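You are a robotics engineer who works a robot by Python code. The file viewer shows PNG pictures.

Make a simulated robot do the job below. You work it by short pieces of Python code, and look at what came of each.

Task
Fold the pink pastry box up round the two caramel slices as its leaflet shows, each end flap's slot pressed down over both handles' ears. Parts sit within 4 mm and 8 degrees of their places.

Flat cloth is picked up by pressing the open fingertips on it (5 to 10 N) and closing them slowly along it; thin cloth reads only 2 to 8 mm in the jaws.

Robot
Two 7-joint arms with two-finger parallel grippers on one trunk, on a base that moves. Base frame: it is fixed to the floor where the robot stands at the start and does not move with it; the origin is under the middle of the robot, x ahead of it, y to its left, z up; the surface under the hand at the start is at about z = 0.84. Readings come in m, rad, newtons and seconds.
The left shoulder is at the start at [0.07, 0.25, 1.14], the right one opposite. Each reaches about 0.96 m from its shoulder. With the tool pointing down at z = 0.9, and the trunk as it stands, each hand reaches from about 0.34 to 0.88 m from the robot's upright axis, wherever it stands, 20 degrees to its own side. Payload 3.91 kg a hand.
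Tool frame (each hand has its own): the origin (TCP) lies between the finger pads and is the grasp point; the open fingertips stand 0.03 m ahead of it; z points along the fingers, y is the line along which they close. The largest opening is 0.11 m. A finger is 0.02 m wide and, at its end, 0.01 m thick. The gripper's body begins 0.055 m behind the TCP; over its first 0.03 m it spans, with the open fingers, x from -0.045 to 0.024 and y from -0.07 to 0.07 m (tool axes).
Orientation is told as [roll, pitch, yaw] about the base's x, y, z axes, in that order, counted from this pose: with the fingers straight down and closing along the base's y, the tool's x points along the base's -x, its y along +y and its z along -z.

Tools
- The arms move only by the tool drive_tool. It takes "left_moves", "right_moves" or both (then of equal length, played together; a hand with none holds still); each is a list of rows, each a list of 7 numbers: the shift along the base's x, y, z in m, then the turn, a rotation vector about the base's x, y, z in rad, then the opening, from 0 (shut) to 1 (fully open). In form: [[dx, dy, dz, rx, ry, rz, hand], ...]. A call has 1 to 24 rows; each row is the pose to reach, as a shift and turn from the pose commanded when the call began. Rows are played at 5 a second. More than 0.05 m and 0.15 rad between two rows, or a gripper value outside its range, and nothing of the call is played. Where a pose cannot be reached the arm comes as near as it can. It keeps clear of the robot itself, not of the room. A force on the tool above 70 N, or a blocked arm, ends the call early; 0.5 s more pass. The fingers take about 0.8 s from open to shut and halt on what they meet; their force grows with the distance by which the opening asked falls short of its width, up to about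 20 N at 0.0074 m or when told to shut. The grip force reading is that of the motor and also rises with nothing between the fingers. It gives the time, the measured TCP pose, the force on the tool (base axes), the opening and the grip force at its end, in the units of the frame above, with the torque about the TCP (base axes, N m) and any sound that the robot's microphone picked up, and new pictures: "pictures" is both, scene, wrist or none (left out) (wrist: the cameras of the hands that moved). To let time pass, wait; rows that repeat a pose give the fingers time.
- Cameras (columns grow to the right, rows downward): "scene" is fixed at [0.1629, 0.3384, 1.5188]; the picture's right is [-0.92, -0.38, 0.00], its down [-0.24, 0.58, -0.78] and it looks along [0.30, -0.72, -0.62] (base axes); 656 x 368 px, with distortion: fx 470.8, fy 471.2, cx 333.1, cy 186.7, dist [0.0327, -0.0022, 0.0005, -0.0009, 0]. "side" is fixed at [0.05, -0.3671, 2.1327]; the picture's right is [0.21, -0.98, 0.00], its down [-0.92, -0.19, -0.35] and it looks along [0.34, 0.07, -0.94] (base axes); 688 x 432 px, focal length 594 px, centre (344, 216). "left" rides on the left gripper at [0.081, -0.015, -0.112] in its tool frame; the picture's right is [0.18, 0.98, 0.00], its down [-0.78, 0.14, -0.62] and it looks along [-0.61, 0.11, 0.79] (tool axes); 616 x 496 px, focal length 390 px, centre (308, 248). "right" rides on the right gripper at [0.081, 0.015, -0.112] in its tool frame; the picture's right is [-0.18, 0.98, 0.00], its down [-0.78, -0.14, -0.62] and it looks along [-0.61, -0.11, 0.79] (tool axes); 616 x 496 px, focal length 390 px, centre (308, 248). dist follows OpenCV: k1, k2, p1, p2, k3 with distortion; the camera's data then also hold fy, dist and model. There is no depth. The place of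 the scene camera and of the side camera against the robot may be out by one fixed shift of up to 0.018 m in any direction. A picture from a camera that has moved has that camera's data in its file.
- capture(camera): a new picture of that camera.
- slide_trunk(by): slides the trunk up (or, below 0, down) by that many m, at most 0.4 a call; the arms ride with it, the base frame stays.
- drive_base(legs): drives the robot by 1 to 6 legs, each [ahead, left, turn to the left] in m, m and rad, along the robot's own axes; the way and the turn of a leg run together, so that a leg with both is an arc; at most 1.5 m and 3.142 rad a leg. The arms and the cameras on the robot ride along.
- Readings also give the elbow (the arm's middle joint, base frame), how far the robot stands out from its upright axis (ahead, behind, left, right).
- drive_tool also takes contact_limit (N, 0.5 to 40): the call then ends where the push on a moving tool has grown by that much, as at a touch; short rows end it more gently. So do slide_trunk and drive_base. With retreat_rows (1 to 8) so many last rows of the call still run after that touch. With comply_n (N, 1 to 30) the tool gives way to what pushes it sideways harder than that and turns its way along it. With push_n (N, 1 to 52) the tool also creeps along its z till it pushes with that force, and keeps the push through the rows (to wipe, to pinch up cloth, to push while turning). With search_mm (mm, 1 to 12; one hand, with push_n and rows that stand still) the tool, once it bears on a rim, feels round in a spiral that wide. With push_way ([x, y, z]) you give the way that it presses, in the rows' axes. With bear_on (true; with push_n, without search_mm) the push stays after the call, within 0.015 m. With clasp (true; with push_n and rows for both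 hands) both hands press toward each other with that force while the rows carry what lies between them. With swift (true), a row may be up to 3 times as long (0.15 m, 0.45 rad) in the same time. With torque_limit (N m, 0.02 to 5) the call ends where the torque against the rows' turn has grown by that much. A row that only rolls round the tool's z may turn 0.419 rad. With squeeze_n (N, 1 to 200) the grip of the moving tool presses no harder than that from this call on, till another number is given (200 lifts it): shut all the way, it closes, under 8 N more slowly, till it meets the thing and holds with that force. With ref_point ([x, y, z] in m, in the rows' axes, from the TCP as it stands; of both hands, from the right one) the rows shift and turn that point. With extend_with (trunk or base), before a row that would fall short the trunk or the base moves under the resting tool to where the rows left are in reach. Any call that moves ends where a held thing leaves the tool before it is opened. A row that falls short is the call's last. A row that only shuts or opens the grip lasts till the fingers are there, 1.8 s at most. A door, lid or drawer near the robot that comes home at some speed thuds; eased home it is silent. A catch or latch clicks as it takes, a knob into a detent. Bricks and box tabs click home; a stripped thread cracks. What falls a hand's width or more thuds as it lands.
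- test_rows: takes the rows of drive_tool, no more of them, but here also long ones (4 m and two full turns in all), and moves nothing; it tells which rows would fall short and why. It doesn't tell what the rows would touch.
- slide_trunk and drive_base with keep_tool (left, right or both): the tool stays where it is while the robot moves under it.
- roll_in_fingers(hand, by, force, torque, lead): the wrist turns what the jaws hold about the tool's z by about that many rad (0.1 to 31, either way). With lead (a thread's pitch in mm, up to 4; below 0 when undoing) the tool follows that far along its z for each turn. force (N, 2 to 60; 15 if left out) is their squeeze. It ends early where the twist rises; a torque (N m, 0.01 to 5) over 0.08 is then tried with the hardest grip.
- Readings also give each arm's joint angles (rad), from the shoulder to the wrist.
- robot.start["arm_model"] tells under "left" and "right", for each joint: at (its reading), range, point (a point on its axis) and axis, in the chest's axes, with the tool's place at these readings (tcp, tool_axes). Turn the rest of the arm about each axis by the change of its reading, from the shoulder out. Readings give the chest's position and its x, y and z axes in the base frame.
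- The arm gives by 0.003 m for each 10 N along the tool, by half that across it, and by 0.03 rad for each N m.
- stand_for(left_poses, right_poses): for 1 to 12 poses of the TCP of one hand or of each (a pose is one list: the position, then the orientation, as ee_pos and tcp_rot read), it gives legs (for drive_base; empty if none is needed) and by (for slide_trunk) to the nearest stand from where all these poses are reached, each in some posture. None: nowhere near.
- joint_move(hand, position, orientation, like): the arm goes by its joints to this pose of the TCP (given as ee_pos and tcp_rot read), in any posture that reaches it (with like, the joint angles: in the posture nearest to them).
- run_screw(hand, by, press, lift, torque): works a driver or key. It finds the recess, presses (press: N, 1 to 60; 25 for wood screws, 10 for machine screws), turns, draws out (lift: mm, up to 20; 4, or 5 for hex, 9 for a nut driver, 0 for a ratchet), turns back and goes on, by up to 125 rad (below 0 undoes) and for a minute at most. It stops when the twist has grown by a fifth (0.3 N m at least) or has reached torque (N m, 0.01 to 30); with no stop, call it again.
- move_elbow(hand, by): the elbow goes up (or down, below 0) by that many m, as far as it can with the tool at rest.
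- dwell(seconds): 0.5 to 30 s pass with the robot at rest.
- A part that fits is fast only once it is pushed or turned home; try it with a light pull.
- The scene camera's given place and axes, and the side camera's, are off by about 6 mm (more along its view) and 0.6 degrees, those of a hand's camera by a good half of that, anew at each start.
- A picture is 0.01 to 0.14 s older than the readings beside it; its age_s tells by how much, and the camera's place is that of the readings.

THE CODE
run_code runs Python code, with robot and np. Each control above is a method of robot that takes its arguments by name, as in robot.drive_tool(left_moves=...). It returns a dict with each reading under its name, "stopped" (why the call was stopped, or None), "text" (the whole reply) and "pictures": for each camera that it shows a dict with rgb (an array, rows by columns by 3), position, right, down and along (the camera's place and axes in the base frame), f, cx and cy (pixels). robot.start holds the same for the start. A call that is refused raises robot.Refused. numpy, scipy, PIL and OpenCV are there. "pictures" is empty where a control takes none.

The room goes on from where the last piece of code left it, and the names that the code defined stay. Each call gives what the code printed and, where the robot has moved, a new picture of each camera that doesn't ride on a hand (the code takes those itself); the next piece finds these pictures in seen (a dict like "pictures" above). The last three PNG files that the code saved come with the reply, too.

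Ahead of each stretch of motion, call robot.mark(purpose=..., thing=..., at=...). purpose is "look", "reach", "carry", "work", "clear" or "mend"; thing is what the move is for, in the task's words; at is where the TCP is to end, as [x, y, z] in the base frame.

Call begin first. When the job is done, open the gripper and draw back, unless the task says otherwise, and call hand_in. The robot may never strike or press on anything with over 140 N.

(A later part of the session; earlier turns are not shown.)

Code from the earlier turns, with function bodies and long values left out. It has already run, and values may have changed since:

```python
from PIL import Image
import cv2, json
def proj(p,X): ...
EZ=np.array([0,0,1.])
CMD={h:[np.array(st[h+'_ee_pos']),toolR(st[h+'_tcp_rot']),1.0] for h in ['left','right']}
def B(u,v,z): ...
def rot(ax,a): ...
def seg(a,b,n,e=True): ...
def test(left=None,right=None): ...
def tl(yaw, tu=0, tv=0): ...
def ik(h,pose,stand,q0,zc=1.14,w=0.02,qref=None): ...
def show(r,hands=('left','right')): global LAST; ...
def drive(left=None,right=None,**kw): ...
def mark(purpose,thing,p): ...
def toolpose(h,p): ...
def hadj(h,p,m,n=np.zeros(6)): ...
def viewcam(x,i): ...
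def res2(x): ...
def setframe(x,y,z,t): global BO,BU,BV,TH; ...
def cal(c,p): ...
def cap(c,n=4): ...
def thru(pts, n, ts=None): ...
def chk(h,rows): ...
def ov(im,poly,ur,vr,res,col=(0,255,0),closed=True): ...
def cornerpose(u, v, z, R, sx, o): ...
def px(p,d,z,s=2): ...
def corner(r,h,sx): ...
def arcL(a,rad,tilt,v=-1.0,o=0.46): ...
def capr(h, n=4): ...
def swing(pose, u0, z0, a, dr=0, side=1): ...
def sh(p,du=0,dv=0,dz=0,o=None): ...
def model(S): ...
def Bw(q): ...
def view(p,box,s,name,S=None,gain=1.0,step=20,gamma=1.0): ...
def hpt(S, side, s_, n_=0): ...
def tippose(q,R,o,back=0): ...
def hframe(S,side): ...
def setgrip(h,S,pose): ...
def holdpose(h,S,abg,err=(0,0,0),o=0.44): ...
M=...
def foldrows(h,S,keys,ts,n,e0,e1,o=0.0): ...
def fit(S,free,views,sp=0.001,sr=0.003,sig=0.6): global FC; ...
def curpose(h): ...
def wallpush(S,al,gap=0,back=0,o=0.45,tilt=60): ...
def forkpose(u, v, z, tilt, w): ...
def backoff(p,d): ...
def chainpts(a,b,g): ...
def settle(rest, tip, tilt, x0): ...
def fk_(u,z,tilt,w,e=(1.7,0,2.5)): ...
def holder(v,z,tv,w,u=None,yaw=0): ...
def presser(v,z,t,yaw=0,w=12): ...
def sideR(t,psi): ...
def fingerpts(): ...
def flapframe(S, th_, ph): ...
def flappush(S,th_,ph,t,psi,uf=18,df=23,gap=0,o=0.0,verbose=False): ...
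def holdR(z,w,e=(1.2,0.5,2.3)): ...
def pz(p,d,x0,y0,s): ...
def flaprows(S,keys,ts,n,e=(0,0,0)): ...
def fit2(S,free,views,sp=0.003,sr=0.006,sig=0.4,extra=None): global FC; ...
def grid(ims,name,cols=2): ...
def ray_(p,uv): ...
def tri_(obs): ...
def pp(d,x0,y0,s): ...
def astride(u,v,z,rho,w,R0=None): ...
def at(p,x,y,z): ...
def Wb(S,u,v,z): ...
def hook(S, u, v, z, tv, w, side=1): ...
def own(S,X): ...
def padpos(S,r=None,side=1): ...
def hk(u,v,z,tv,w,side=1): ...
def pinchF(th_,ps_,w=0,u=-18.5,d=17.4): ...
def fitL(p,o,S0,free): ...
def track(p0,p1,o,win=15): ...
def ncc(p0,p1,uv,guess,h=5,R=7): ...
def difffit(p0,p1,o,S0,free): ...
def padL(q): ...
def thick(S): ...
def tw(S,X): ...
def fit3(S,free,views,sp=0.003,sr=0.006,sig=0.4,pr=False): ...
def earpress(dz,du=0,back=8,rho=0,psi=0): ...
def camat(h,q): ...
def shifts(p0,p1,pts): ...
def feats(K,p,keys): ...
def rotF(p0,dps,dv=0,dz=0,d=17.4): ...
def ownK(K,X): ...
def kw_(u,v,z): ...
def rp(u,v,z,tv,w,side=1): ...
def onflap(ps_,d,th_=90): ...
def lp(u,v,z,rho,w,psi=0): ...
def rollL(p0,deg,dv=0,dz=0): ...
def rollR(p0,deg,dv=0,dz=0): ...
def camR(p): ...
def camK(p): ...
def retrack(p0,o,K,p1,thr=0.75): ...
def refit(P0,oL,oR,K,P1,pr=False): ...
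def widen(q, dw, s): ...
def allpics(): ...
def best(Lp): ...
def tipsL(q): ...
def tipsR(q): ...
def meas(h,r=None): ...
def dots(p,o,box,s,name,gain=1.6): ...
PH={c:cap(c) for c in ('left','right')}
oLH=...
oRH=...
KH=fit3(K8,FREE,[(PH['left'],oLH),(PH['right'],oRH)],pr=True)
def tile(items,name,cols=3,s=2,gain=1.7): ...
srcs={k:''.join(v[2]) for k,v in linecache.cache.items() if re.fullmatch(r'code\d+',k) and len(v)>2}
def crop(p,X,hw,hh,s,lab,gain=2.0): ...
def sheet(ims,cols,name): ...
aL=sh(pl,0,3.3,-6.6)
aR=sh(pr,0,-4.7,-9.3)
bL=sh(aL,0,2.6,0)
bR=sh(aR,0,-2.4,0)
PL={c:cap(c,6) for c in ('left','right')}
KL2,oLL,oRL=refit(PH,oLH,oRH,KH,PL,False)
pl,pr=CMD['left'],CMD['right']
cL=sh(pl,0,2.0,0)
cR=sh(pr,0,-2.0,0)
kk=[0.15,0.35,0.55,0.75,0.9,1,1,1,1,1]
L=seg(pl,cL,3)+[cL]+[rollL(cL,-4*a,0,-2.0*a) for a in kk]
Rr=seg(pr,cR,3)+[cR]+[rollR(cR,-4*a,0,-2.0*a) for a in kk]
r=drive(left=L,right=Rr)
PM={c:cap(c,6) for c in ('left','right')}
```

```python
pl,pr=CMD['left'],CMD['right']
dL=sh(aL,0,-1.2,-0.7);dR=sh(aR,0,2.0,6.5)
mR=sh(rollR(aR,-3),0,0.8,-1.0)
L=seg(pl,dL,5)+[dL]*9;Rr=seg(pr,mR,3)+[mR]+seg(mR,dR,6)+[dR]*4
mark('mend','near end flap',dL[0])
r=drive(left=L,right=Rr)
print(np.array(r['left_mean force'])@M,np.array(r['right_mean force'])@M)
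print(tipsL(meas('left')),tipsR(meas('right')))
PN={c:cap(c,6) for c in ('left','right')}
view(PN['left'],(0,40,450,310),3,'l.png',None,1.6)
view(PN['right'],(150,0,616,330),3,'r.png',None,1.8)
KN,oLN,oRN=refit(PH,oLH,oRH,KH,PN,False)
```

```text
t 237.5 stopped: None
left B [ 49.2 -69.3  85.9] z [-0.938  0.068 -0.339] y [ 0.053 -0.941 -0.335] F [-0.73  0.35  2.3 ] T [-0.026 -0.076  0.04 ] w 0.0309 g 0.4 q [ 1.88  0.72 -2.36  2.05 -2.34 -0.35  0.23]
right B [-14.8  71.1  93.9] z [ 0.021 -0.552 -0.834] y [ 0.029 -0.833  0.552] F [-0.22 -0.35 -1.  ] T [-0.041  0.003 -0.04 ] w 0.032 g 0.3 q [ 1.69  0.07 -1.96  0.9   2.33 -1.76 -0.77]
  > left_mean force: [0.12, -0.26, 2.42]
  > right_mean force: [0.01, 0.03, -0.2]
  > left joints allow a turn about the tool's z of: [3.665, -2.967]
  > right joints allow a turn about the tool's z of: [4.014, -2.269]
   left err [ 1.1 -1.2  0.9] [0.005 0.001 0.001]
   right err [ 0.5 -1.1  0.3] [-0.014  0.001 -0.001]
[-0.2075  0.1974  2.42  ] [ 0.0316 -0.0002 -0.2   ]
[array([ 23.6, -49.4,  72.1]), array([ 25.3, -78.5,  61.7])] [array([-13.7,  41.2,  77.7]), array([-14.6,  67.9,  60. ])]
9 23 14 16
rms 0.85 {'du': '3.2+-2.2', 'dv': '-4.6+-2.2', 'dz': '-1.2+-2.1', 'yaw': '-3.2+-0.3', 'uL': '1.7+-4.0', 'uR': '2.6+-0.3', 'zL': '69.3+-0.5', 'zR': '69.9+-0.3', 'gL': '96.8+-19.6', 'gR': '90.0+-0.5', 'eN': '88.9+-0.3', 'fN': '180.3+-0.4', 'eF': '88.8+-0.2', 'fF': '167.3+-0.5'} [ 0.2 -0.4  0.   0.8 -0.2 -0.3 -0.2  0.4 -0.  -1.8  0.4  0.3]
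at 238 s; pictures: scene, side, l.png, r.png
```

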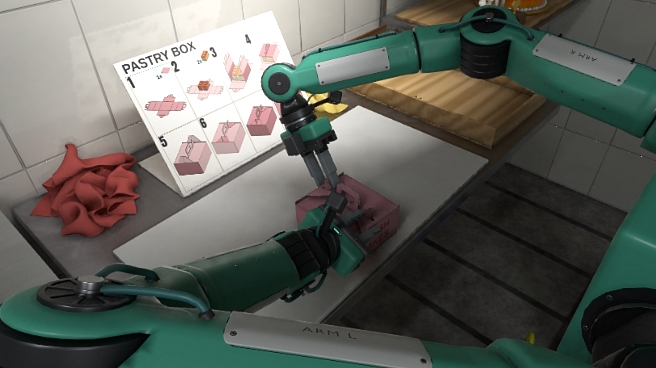

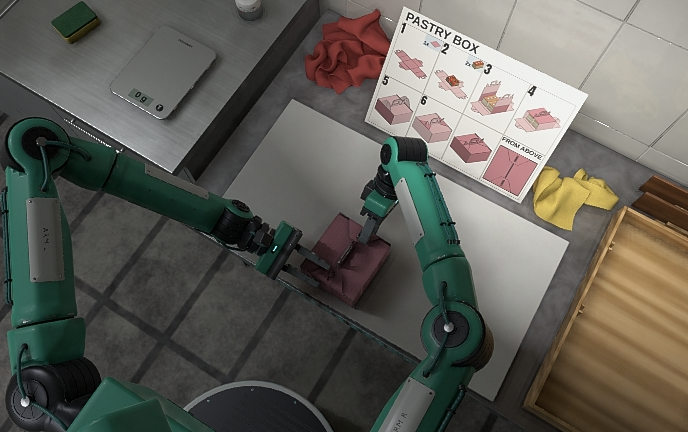

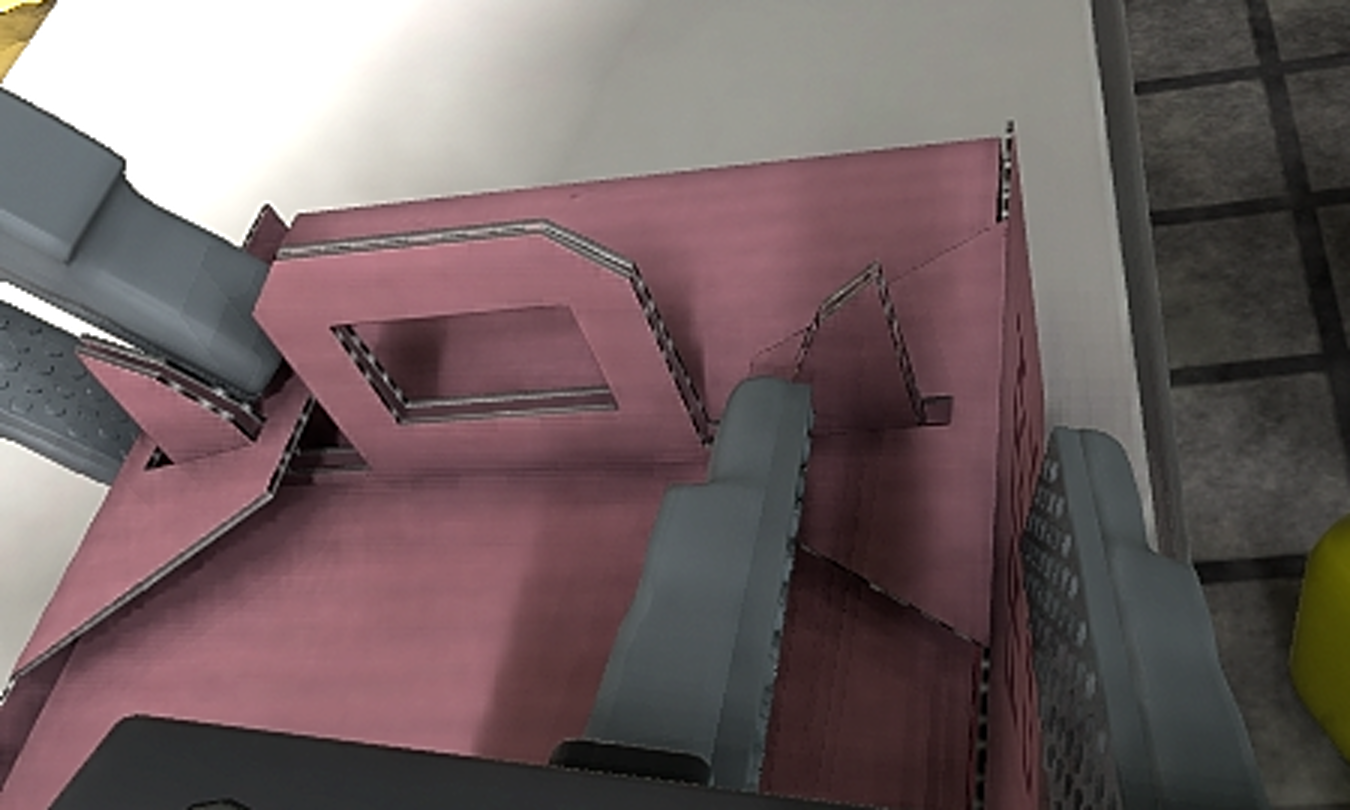

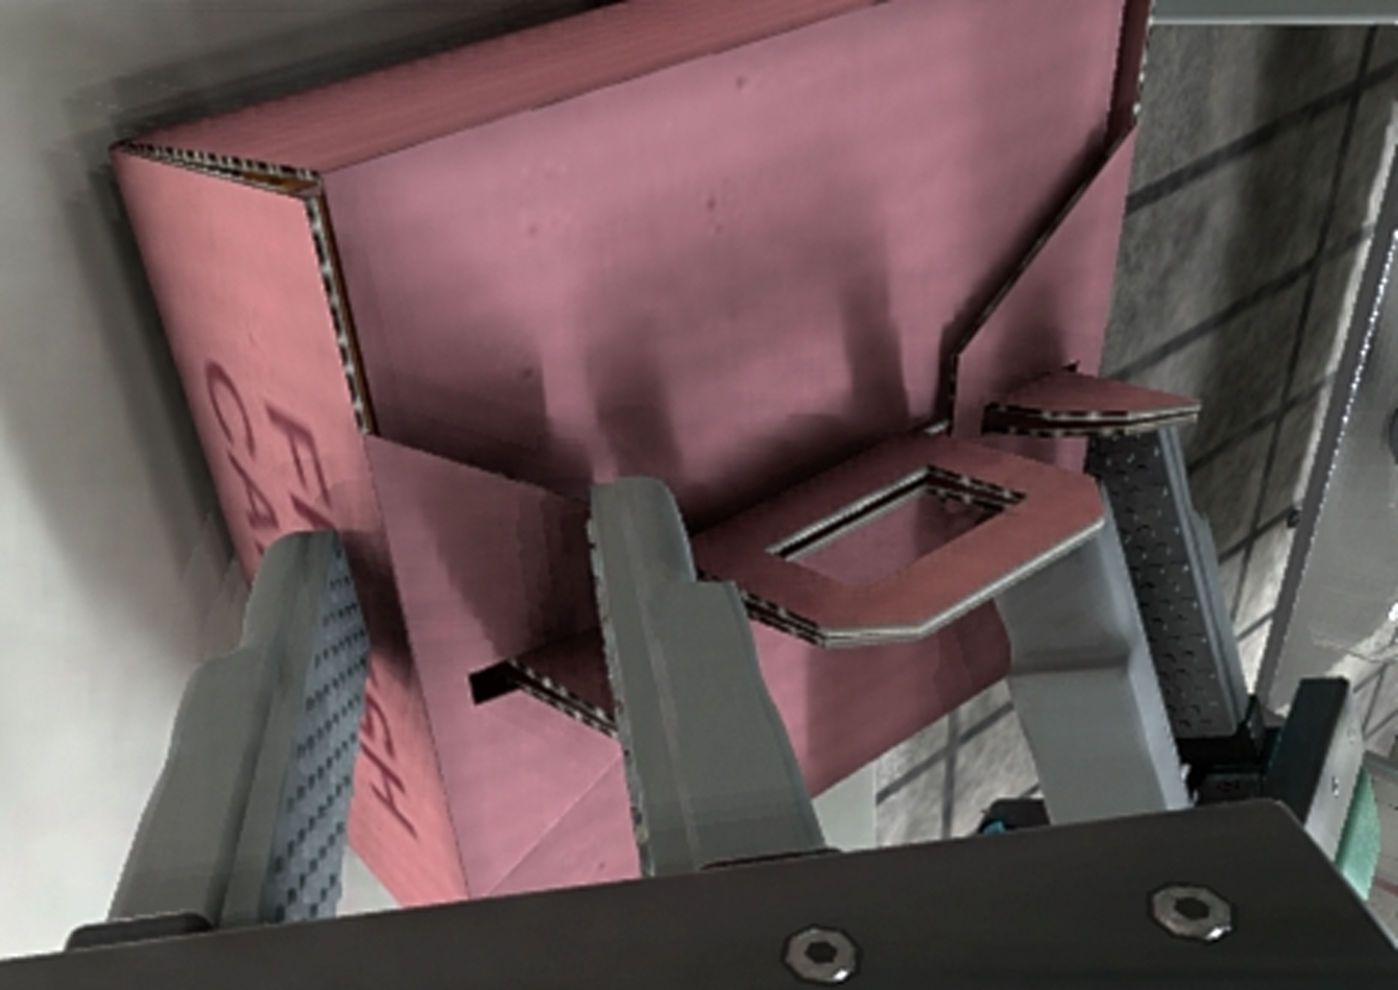

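```python
pl=CMD['left']
eL=sh(pl,0,0,-3.0)
mark('work','near end flap, slot pressed down over the ears',eL[0])
r=drive(left=seg(pl,eL,3)+[eL]*4)
print(np.array(r['left_mean force'])@M,np.array(r['right_mean force'])@M)
print(tipsL(meas('left')),tipsR(meas('right')))
PO={c:cap(c,6) for c in ('left','right')}
view(PO['left'],(0,40,450,310),3,'l.png',None,1.6)
view(PO['right'],(150,0,616,330),3,'r.png',None,1.8)
KO,oLO,oRO=refit(PH,oLH,oRH,KH,PO,False)
```

```text
t 239.0 stopped: None
left B [ 48.7 -68.6  81.9] z [-0.939  0.068 -0.338] y [ 0.053 -0.941 -0.335] F [-0.76  0.26  3.  ] T [-0.01 -0.06 -0.03] w 0.0309 g 0.1 q [ 1.87  0.72 -2.36  2.05 -2.35 -0.35  0.23]
  > left_mean force: [-0.27, -0.42, 2.82]
  > right_mean force: [0.37, -0.02, 0.18]
  > left joints allow a turn about the tool's z of: [3.665, -2.967]
   left err [ 0.6 -0.6 -0.1] [ 0.004 -0.001  0.001]
[-0.4846 -0.1203  2.82  ] [0.1003 0.3567 0.18  ]
[array([ 23.1, -48.7,  68.1]), array([ 24.7, -77.8,  57.8])] [array([-13.8,  41.3,  77.8]), array([-14.7,  68. ,  60.1])]
6 23 9 16
rms 1.67 {'du': '2.7+-2.3', 'dv': '-5.2+-2.2', 'dz': '0.2+-2.2', 'yaw': '-3.3+-0.3', 'uL': '1.4+-20.0', 'uR': '3.8+-0.4', 'zL': '71.2+-20.0', 'zR': '67.1+-0.5', 'gL': '96.8+-20.0', 'gR': '90.6+-1.3', 'eN': '89.2+-0.2', 'fN': '187.6+-2.3', 'eF': '88.2+-0.3', 'fF': '176.1+-3.4'} [-0.2 -0.4  0.1  0.4  0.4 -1.   0.2  0.4 -0.1 -1.8  2.3  0.7]
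at 239 s; pictures: scene, side, l.png, r.png
```

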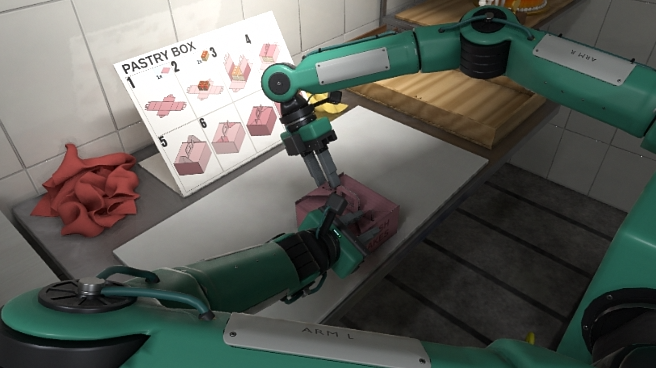

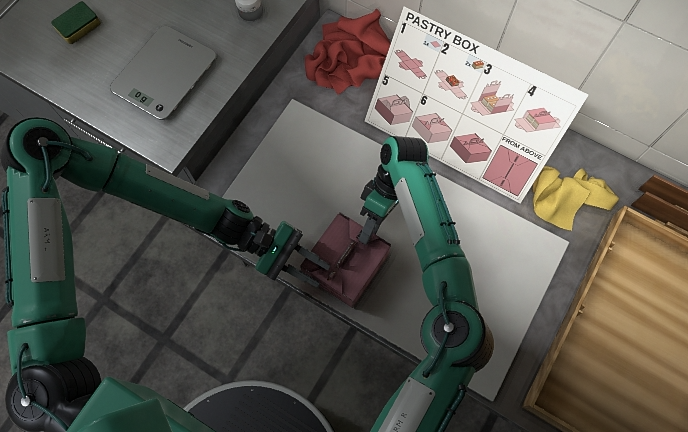

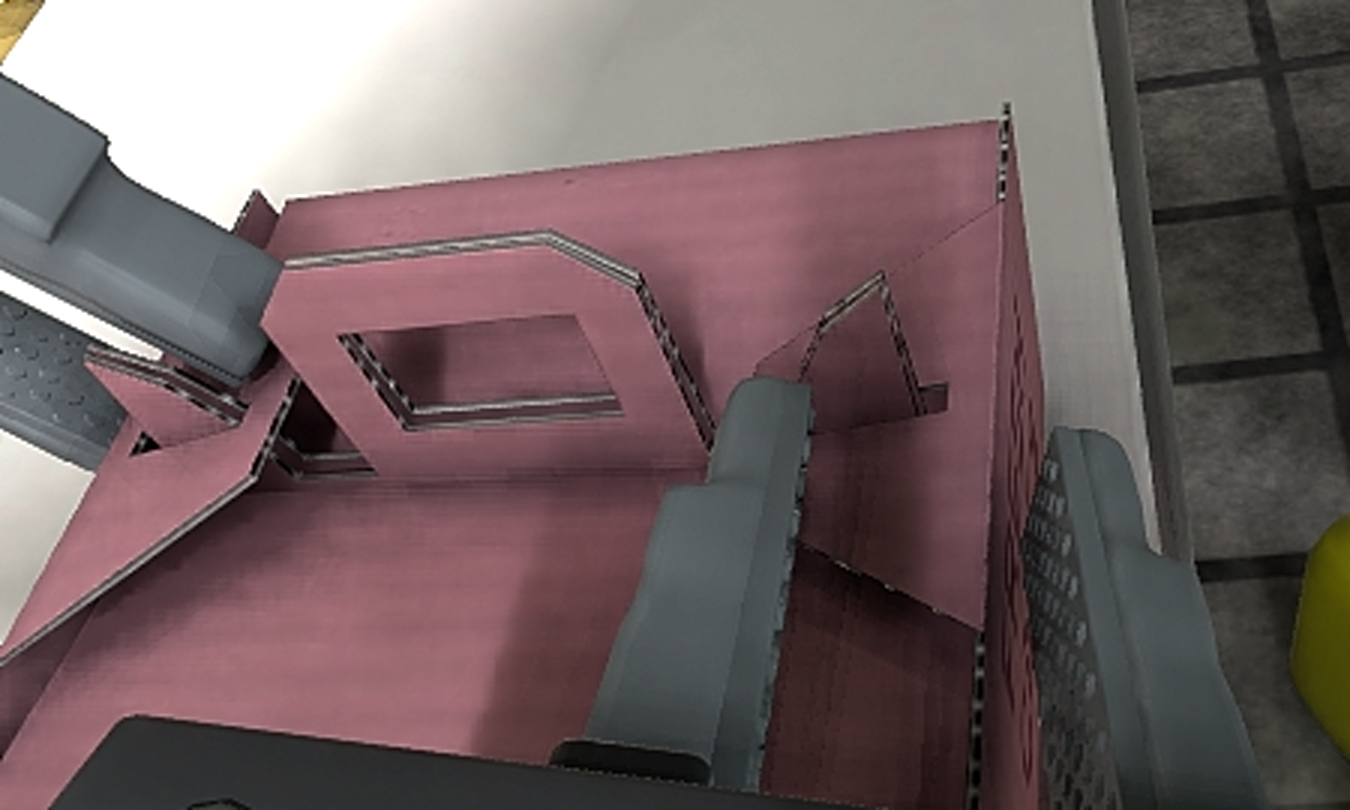

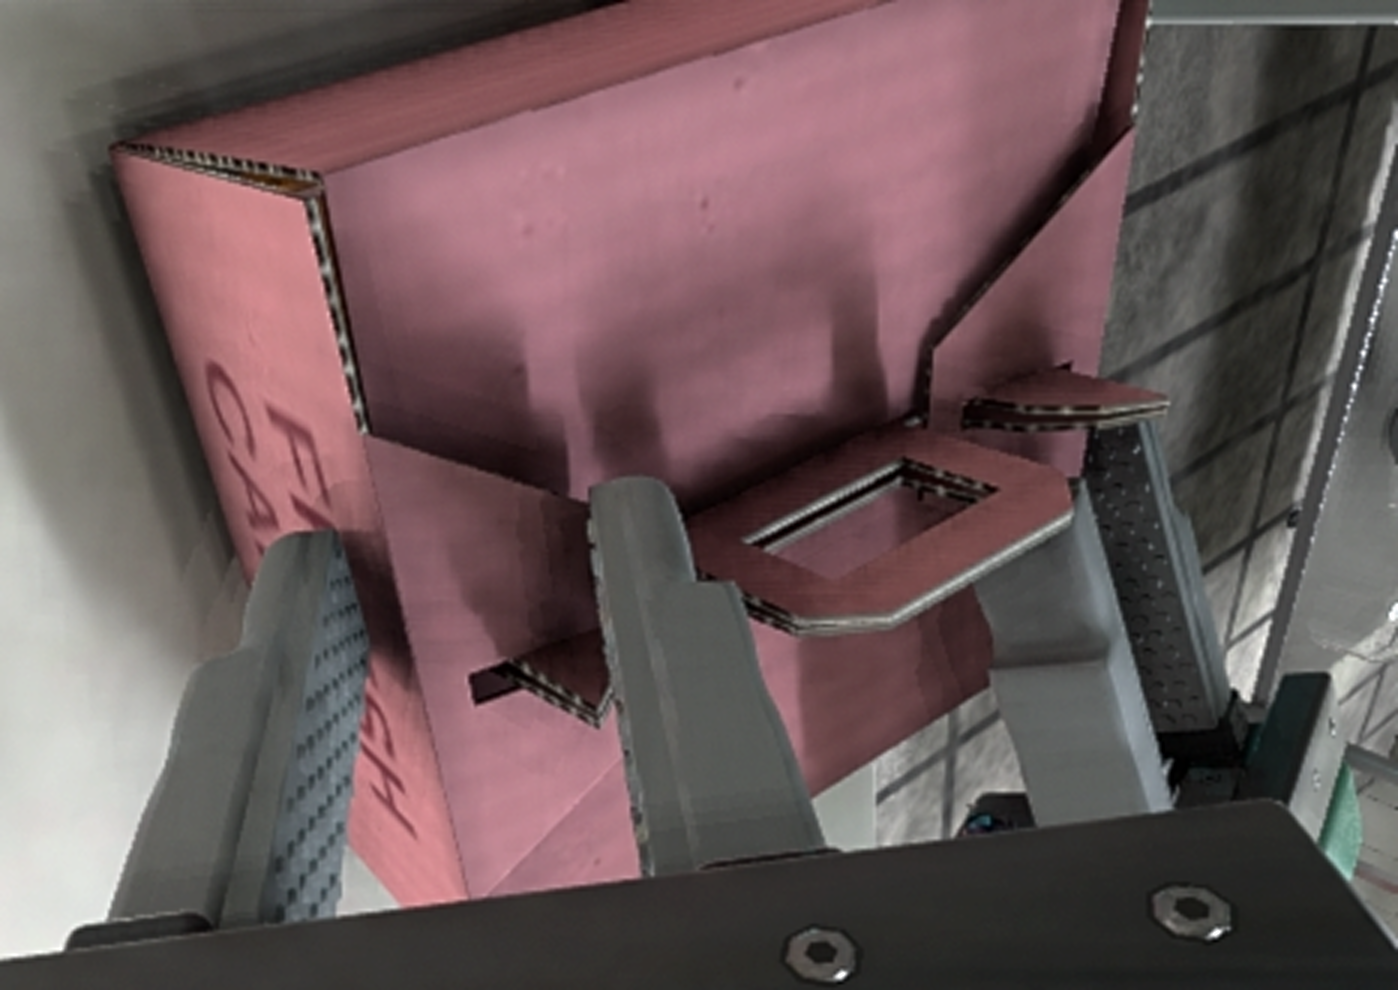

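```python
AP=allpics()
for k in ('Pq.right','Px.right','P4.right','P3.right','P3.left','Pe.right'):
    print(k,AP[k]['rgb'].shape)
sheet([cv2.resize(AP[k]['rgb'].astype(np.uint8),None,fx=0.8,fy=0.8) for k in ('Pq.right','Px.right','P4.right','P3.right','P3.left','Pe.right')],3,'a.png')
S_=cap('side',24);C_=cap('scene',24)
view(S_,(355,80,565,210),7,'b.png',None,1.0,gamma=1.5)
view(C_,(150,80,320,200),8,'c.png',None,1.0,gamma=1.5)
```

```text
Pq.right (496, 616, 3)
Px.right (496, 616, 3)
P4.right (496, 616, 3)
P3.right (496, 616, 3)
P3.left (496, 616, 3)
Pe.right (496, 616, 3)
at 239 s; pictures: a.png, b.png, c.png
```

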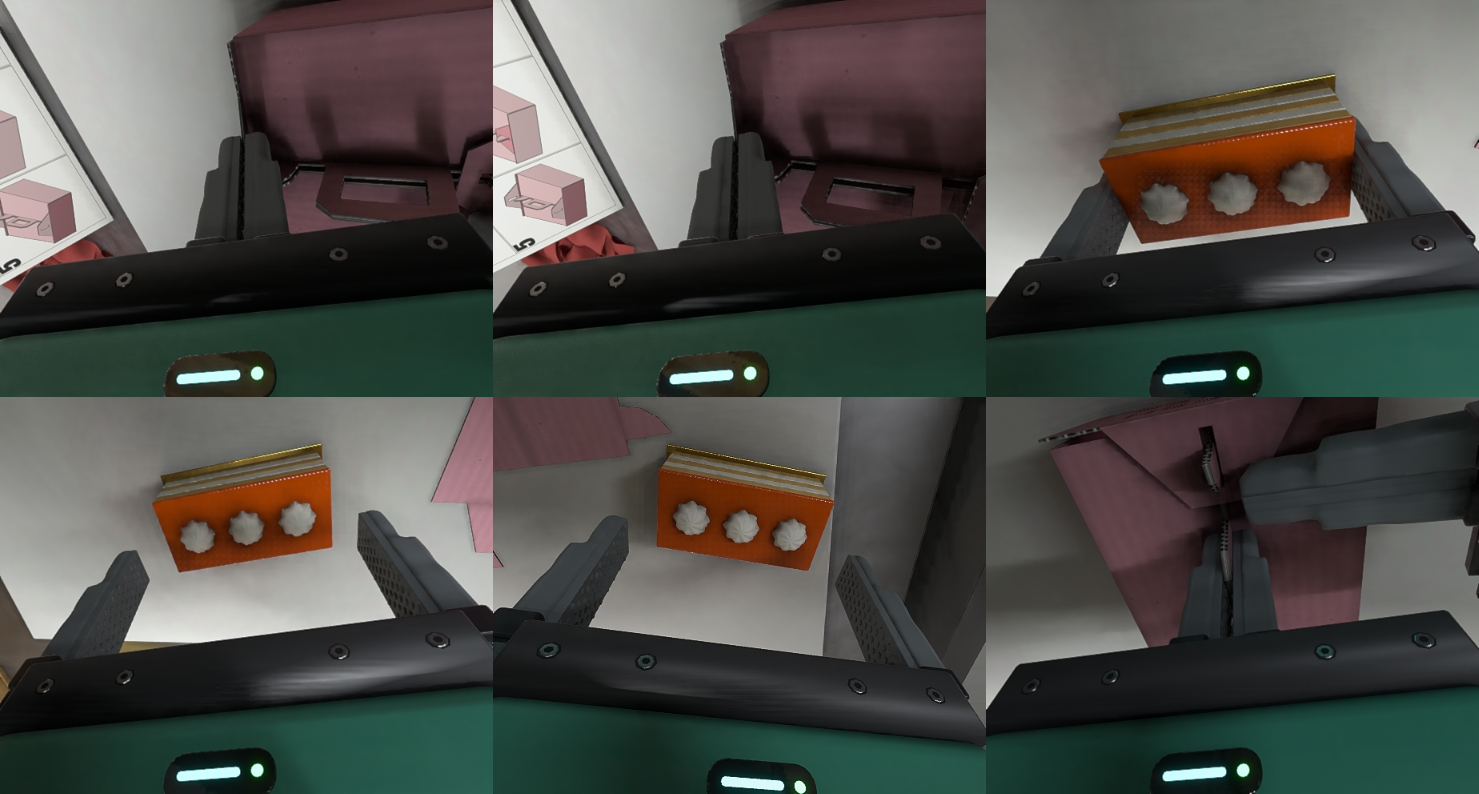

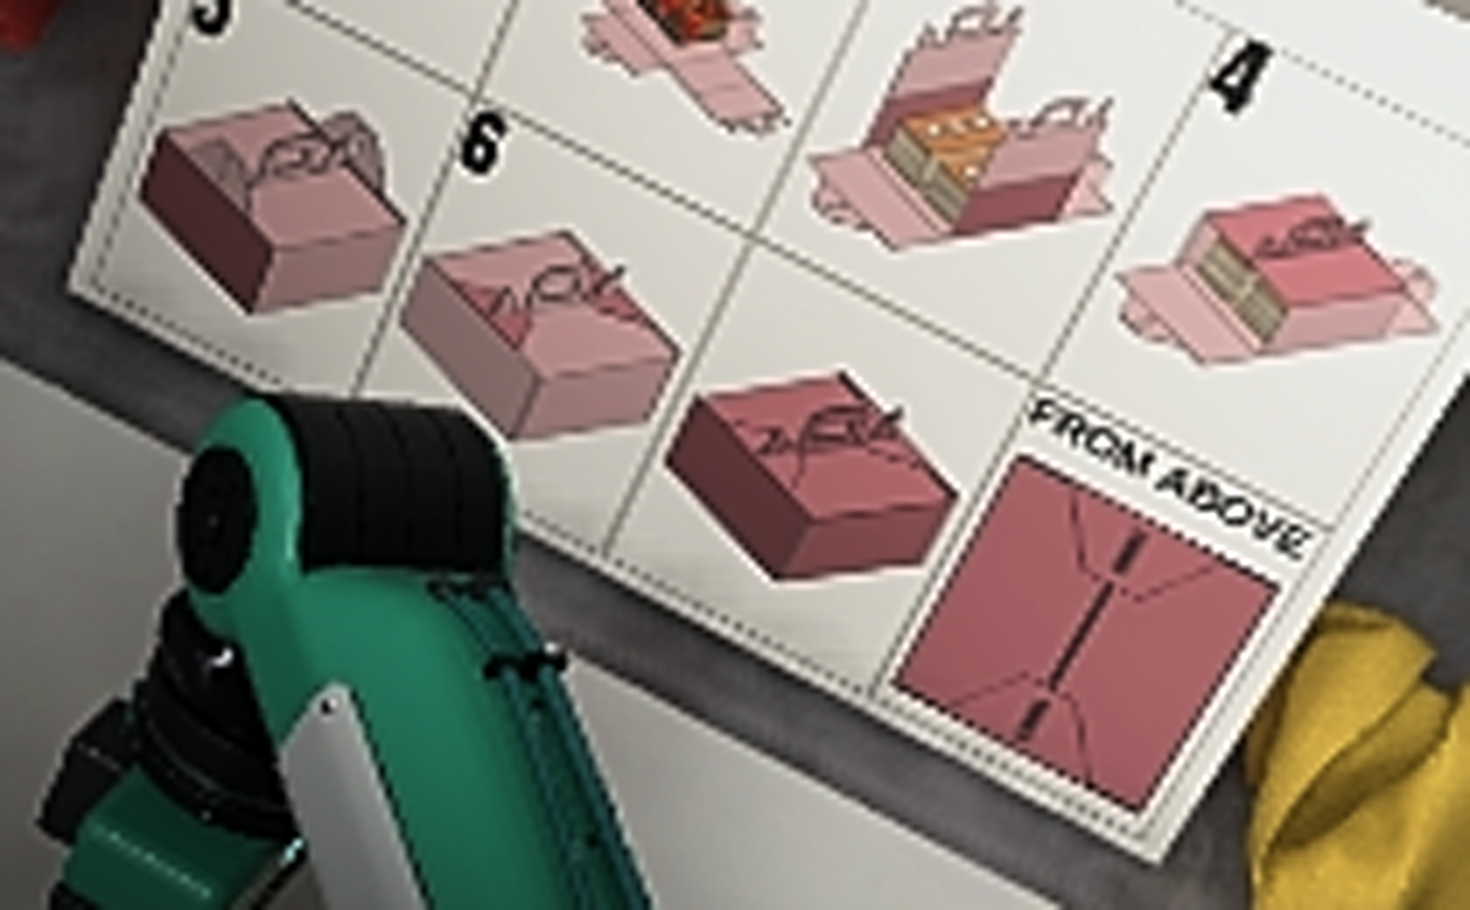

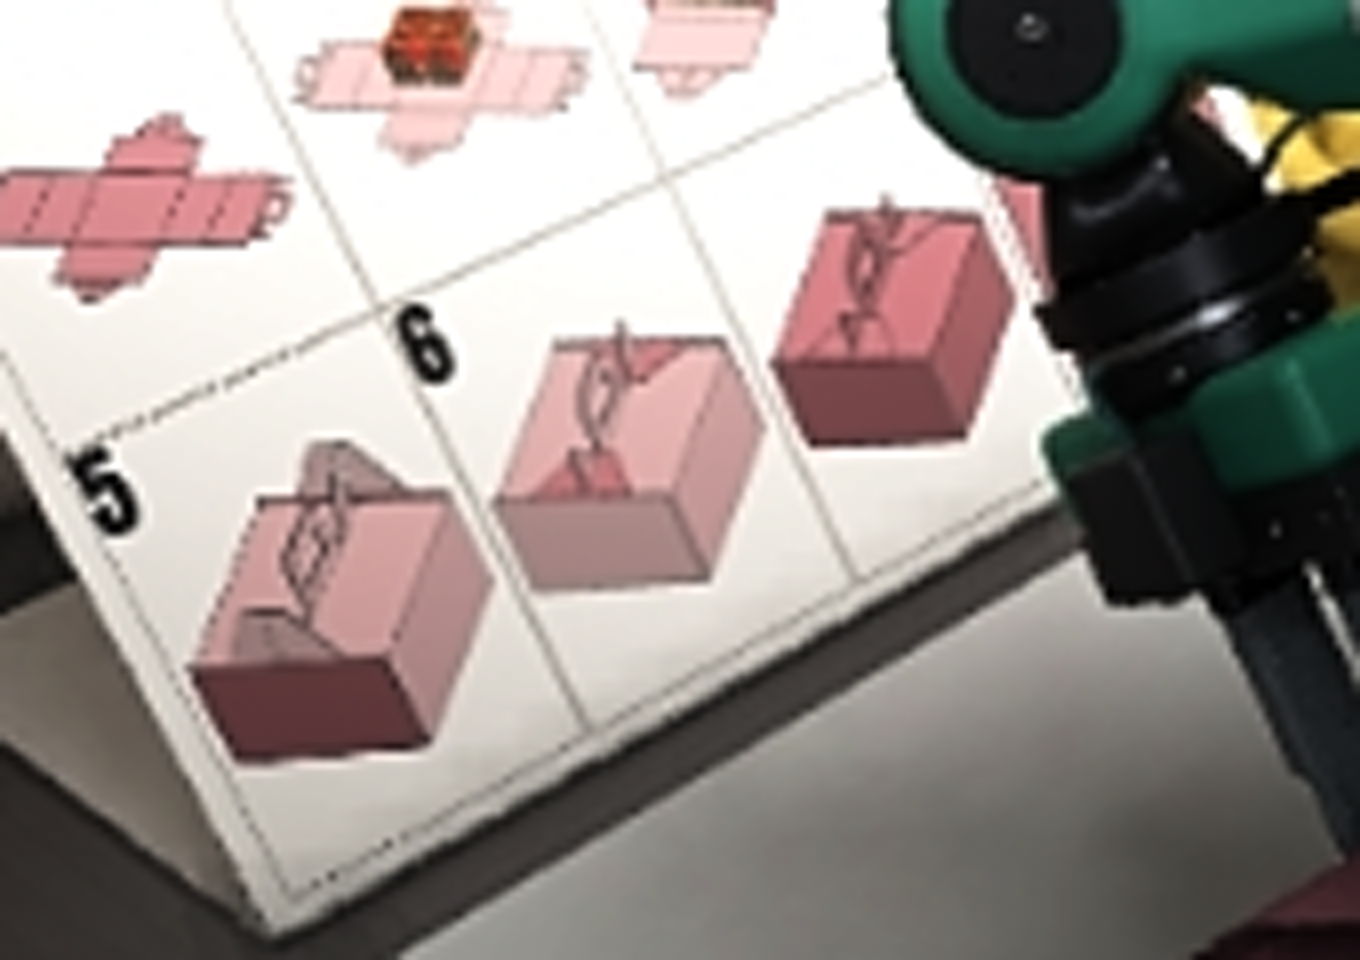

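```python
for n in (60,61,62,63,64,65,66,67,68,69,86,87):
    k='code%d'%n
    if 'drive(' in srcs[k] or n in(86,87): print('#####',k);print('\n'.join(l[:240] for l in srcs[k].split('\n') if not l.startswith('view') ))
for k in ('Pg','Pk'):
    p=globals()[k]['right'];print(k,[(np.array(p[a])@M).round(3) for a in ('right','down','along')])
```

```text
##### code60

a=CMD['left']
L=[sh(a,0,0.2*i,-1.0*i) for i in range(1,6)]
mark('work','near end flap, slot over both ears',L[-1][0])
r=drive(left=L,contact_limit=7)
print(r['text'])
Pe={c:cap(c) for c in cams}

##### code61

a=CMD['left']
L=[sh(a,0,0.1*i,-0.6*i) for i in range(1,6)]
L+=[L[-1]]*2
r=drive(left=L,contact_limit=6)
Pe={c:cap(c) for c in cams}

##### code62

pz(Pe['right'],{'slot near r':(462,147,73),'slot near l':(530,134,73),'tip r':(425,557,70.5)},150,0,4)
pz(Pe['right'],{'before r':(475,196,73),'before l':(543,183,73)},150,0,4)
a=CMD['left']
L=[sh(a,0,0,d) for d in (1,2.5,4.5,6,6)]
mark('clear','near end flap',L[-1][0])
r=drive(left=L)
Pe={c:cap(c) for c in cams}

##### code64

a=CMD['left']
L=[sh(a,0,dv,dz) for dv,dz in ((1,-1.2),(2.3,-2.6),(3.6,-4),(4.6,-5.2),(5,-5.8))]
mark('work','near end flap, slot over both ears',L[-1][0])
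r=drive(left=L)
r=drive(left=[L[-1]]*8,push_n=12,push_way=[0,0,-1])
Pe={c:cap(c) for c in cams}

##### code86
##### code87
SF=dict(S7);SF.update(du=5.2,dv=2.2,yaw=0.5,dz=0)
Pg [array([0.985, 0.172, 0.001]), array([-0.136,  0.777,  0.615]), array([-0.105,  0.606, -0.789])]
Pk [array([ 0.985,  0.174, -0.001]), array([-0.136,  0.777,  0.615]), array([-0.108,  0.606, -0.788])]
at 239 s; pictures: none, as the robot has not moved
```

```python
KC=dict(KH);KC.update(du=3.1,dv=-4.4,dz=-1.2,yaw=-3.2)
QC=rot(EZ,np.radians(KC['yaw']))
def kc(u,v,z): return B(KC['du'],KC['dv'],KC['dz']-0.75)+QC@(M@np.array([u,v,z]))/1000
def oc(X): return ownK(KC,X).round(1)
def cornR(q): return [[oc(q[0]+q[1]@np.array([x,s*(q[2]*0.055+t),0.030])).tolist() for x,t in ((0.01,0),(-0.01,0),(0,0.01))] for s in (1,-1)]
ml=meas('left');print('left tip corners',[oc(ml[0]+ml[1]@np.array([x,-(ml[2]*0.055+t),0.030])) for x,t in ((-0.01,0),(0.01,0),(0.01,0.01))])
print('right now',cornR(meas('right')));print('right cmd',cornR(CMD['right']))
print('PG wall tip',oc(B(-14.7,65.9,53.7)),'flap tip',oc(B(-13.7,38.9,71.8)),' PL',oc(B(-15.6,67,55.7)),oc(B(-14.5,39.9,73.8)))
def rm(u,v,z,tv,w):
    R=QC@tl(90,0,tv);return [kc(u,v,z)-R@np.array([0,0,0.030]),R,w/110]
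c=CMD['right'];print(oc(c[0]+c[1][:,2]*0.03))
keys=[c,rm(-19,60.5,81,27,36),rm(-19.5,54,95,18,44),rm(-20,28,99,7,58),rm(-18,3,97,1,66),rm(-9,0,95.5,0,66),rm(-2,0,93,0,66)]
rowsR=thru(keys,14,[0,0.15,0.32,0.55,0.76,0.88,1])
for q in rowsR: print(cornR(q),round(q[2]*110))
print(chk('right',rowsR),test(right=rowsR))
```

```text
left tip corners [array([ 17.5, -45.4,  70.1]), array([ 10.3, -51.6,  87.7]), array([ 10.3, -42.2,  91. ])]
right now [[[-24.3, 46.8, 79.7], [-4.3, 46.4, 79.8], [-14.5, 38.3, 85.3]], [[-23.7, 73.5, 62.1], [-3.7, 73.1, 62.1], [-13.6, 81.6, 56.6]]]
right cmd [[[-24.7, 47.3, 79.9], [-4.7, 46.9, 79.9], [-14.9, 38.9, 85.5]], [[-24.1, 74.2, 61.6], [-4.1, 73.8, 61.6], [-14.0, 82.2, 55.9]]]
PG wall tip [-13.8  71.2  55.6] flap tip [-14.4  44.2  73.7]  PL [-14.7  72.3  57.6] [-15.1  45.2  75.7]
[-14.4  60.6  70.7]
[[[-27.3, 46.6, 84.1], [-7.3, 46.4, 84.1], [-17.4, 37.9, 89.2]], [[-27.0, 76.0, 66.6], [-7.0, 75.7, 66.6], [-16.9, 84.4, 61.5]]] 34
[[[-28.9, 44.7, 88.7], [-8.9, 44.7, 88.7], [-18.9, 35.8, 93.3]], [[-28.9, 76.5, 72.2], [-8.9, 76.5, 72.2], [-18.9, 85.4, 67.6]]] 36
[[[-29.5, 41.1, 94.7], [-9.5, 41.1, 94.7], [-19.5, 31.9, 98.7]], [[-29.5, 76.8, 79.1], [-9.5, 76.8, 79.1], [-19.5, 86.0, 75.1]]] 39
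[[[-29.5, 36.0, 100.5], [-9.5, 36.0, 100.5], [-19.5, 26.6, 103.9]], [[-29.5, 75.8, 86.1], [-9.5, 75.8, 86.1], [-19.5, 85.2, 82.7]]] 42
[[[-29.6, 28.9, 102.5], [-9.6, 28.9, 102.5], [-19.6, 19.3, 105.3]], [[-29.6, 73.3, 89.6], [-9.6, 73.3, 89.6], [-19.6, 82.9, 86.8]]] 46
[[[-29.9, 18.5, 103.4], [-9.9, 18.5, 103.4], [-19.9, 8.8, 105.6]], [[-29.9, 67.9, 92.2], [-9.9, 67.9, 92.2], [-19.9, 77.6, 90.0]]] 51
[[[-30.1, 6.9, 103.3], [-10.1, 6.9, 103.3], [-20.1, -3.0, 105.0]], [[-30.1, 61.1, 94.4], [-10.1, 61.1, 94.4], [-20.1, 71.0, 92.7]]] 55
[[[-30.0, -4.0, 102.2], [-10.0, -4.0, 102.2], [-20.0, -14.0, 103.3]], [[-30.0, 54.4, 95.7], [-10.0, 54.4, 95.7], [-20.0, 64.4, 94.5]]] 59
[[[-30.5, -16.3, 100.7], [-10.5, -16.3, 100.7], [-20.5, -26.2, 101.5]], [[-30.5, 45.1, 96.0], [-10.5, 45.1, 96.0], [-20.5, 55.1, 95.3]]] 62
[[[-30.0, -26.7, 98.8], [-10.0, -26.7, 98.8], [-20.0, -36.7, 99.2]], [[-30.0, 37.5, 96.2], [-10.0, 37.5, 96.2], [-20.0, 47.5, 95.8]]] 64
[[[-26.2, -30.6, 97.2], [-6.2, -30.6, 97.2], [-16.2, -40.6, 97.3]], [[-26.2, 35.4, 96.3], [-6.2, 35.4, 96.3], [-16.2, 45.4, 96.1]]] 66
[[[-20.5, -32.5, 95.9], [-0.5, -32.5, 95.9], [-10.5, -42.5, 96.0]], [[-20.5, 33.5, 95.7], [-0.5, 33.5, 95.7], [-10.5, 43.5, 95.7]]] 66
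[[[-16.0, -33.6, 94.6], [4.0, -33.6, 94.6], [-6.0, -43.6, 94.6]], [[-16.0, 32.4, 94.6], [4.0, 32.4, 94.6], [-6.0, 42.4, 94.6]]] 66
[[[-12.0, -33.0, 93.0], [8.0, -33.0, 93.0], [-2.0, -43.0, 93.0]], [[-12.0, 33.0, 93.0], [8.0, 33.0, 93.0], [-2.0, 43.0, 93.0]]] 66
[0.012 0.066] every row is in reach
at 239 s; pictures: scene, side
```

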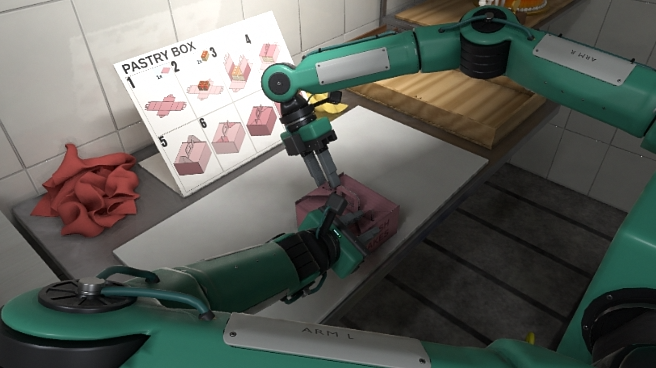

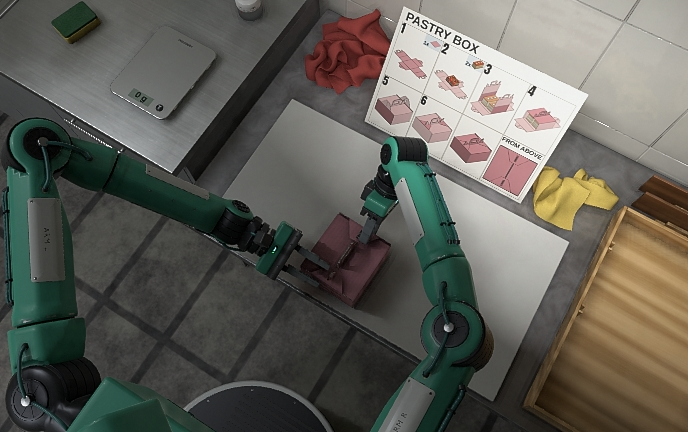

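```python
fL=sh(dL,0,0,1.2)
mark('mend','handles',rowsR[-1][0])
r=drive(left=seg(CMD['left'],fL,6),right=rowsR+[rowsR[-1]])
print(cornR(meas('right')))
print(tipsL(meas('left')))
PP={c:cap(c,6) for c in ('left','right')}
view(PP['left'],(0,0,450,310),3,'l.png',None,1.6)
view(PP['right'],(100,0,616,330),2.6,'r.png',None,1.8)
```

```text
t 242.1 stopped: None
left B [ 48.8 -68.3  85.2] z [-0.938  0.068 -0.34 ] y [ 0.053 -0.941 -0.335] F [ 0.63 -0.32  0.8 ] T [ 0.016 -0.048 -0.03 ] w 0.0308 g 0.0 q [ 1.88  0.72 -2.37  2.04 -2.35 -0.35  0.24]
right B [  1.8  -5.1 122.9] z [-0.002  0.006 -1.   ] y [ 0.056 -0.998 -0.006] F [-0.1  -0.28  0.7 ] T [-0.01  -0.028  0.   ] w 0.0662 g 0.0 q [ 1.98  0.24 -2.03  1.66  1.96 -1.2  -0.26]
  > left joints allow a turn about the tool's z of: [3.665, -2.967]
  > right joints allow a turn about the tool's z of: [3.665, -2.793]
   left err [ 0.7 -0.3 -1. ] [0.004 0.002 0.001]
   right err [ 0.7 -0.6  1.8] [-0.006 -0.002  0.   ]
[[[-11.4, -33.6, 94.6], [8.6, -33.6, 94.6], [-1.4, -43.6, 94.6]], [[-11.4, 32.6, 95.0], [8.6, 32.6, 95.0], [-1.4, 42.6, 95.1]]]
[array([ 23.3, -48.5,  71.3]), array([ 24.9, -77.4,  61. ])]
at 242 s; pictures: scene, side, l.png, r.png
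```

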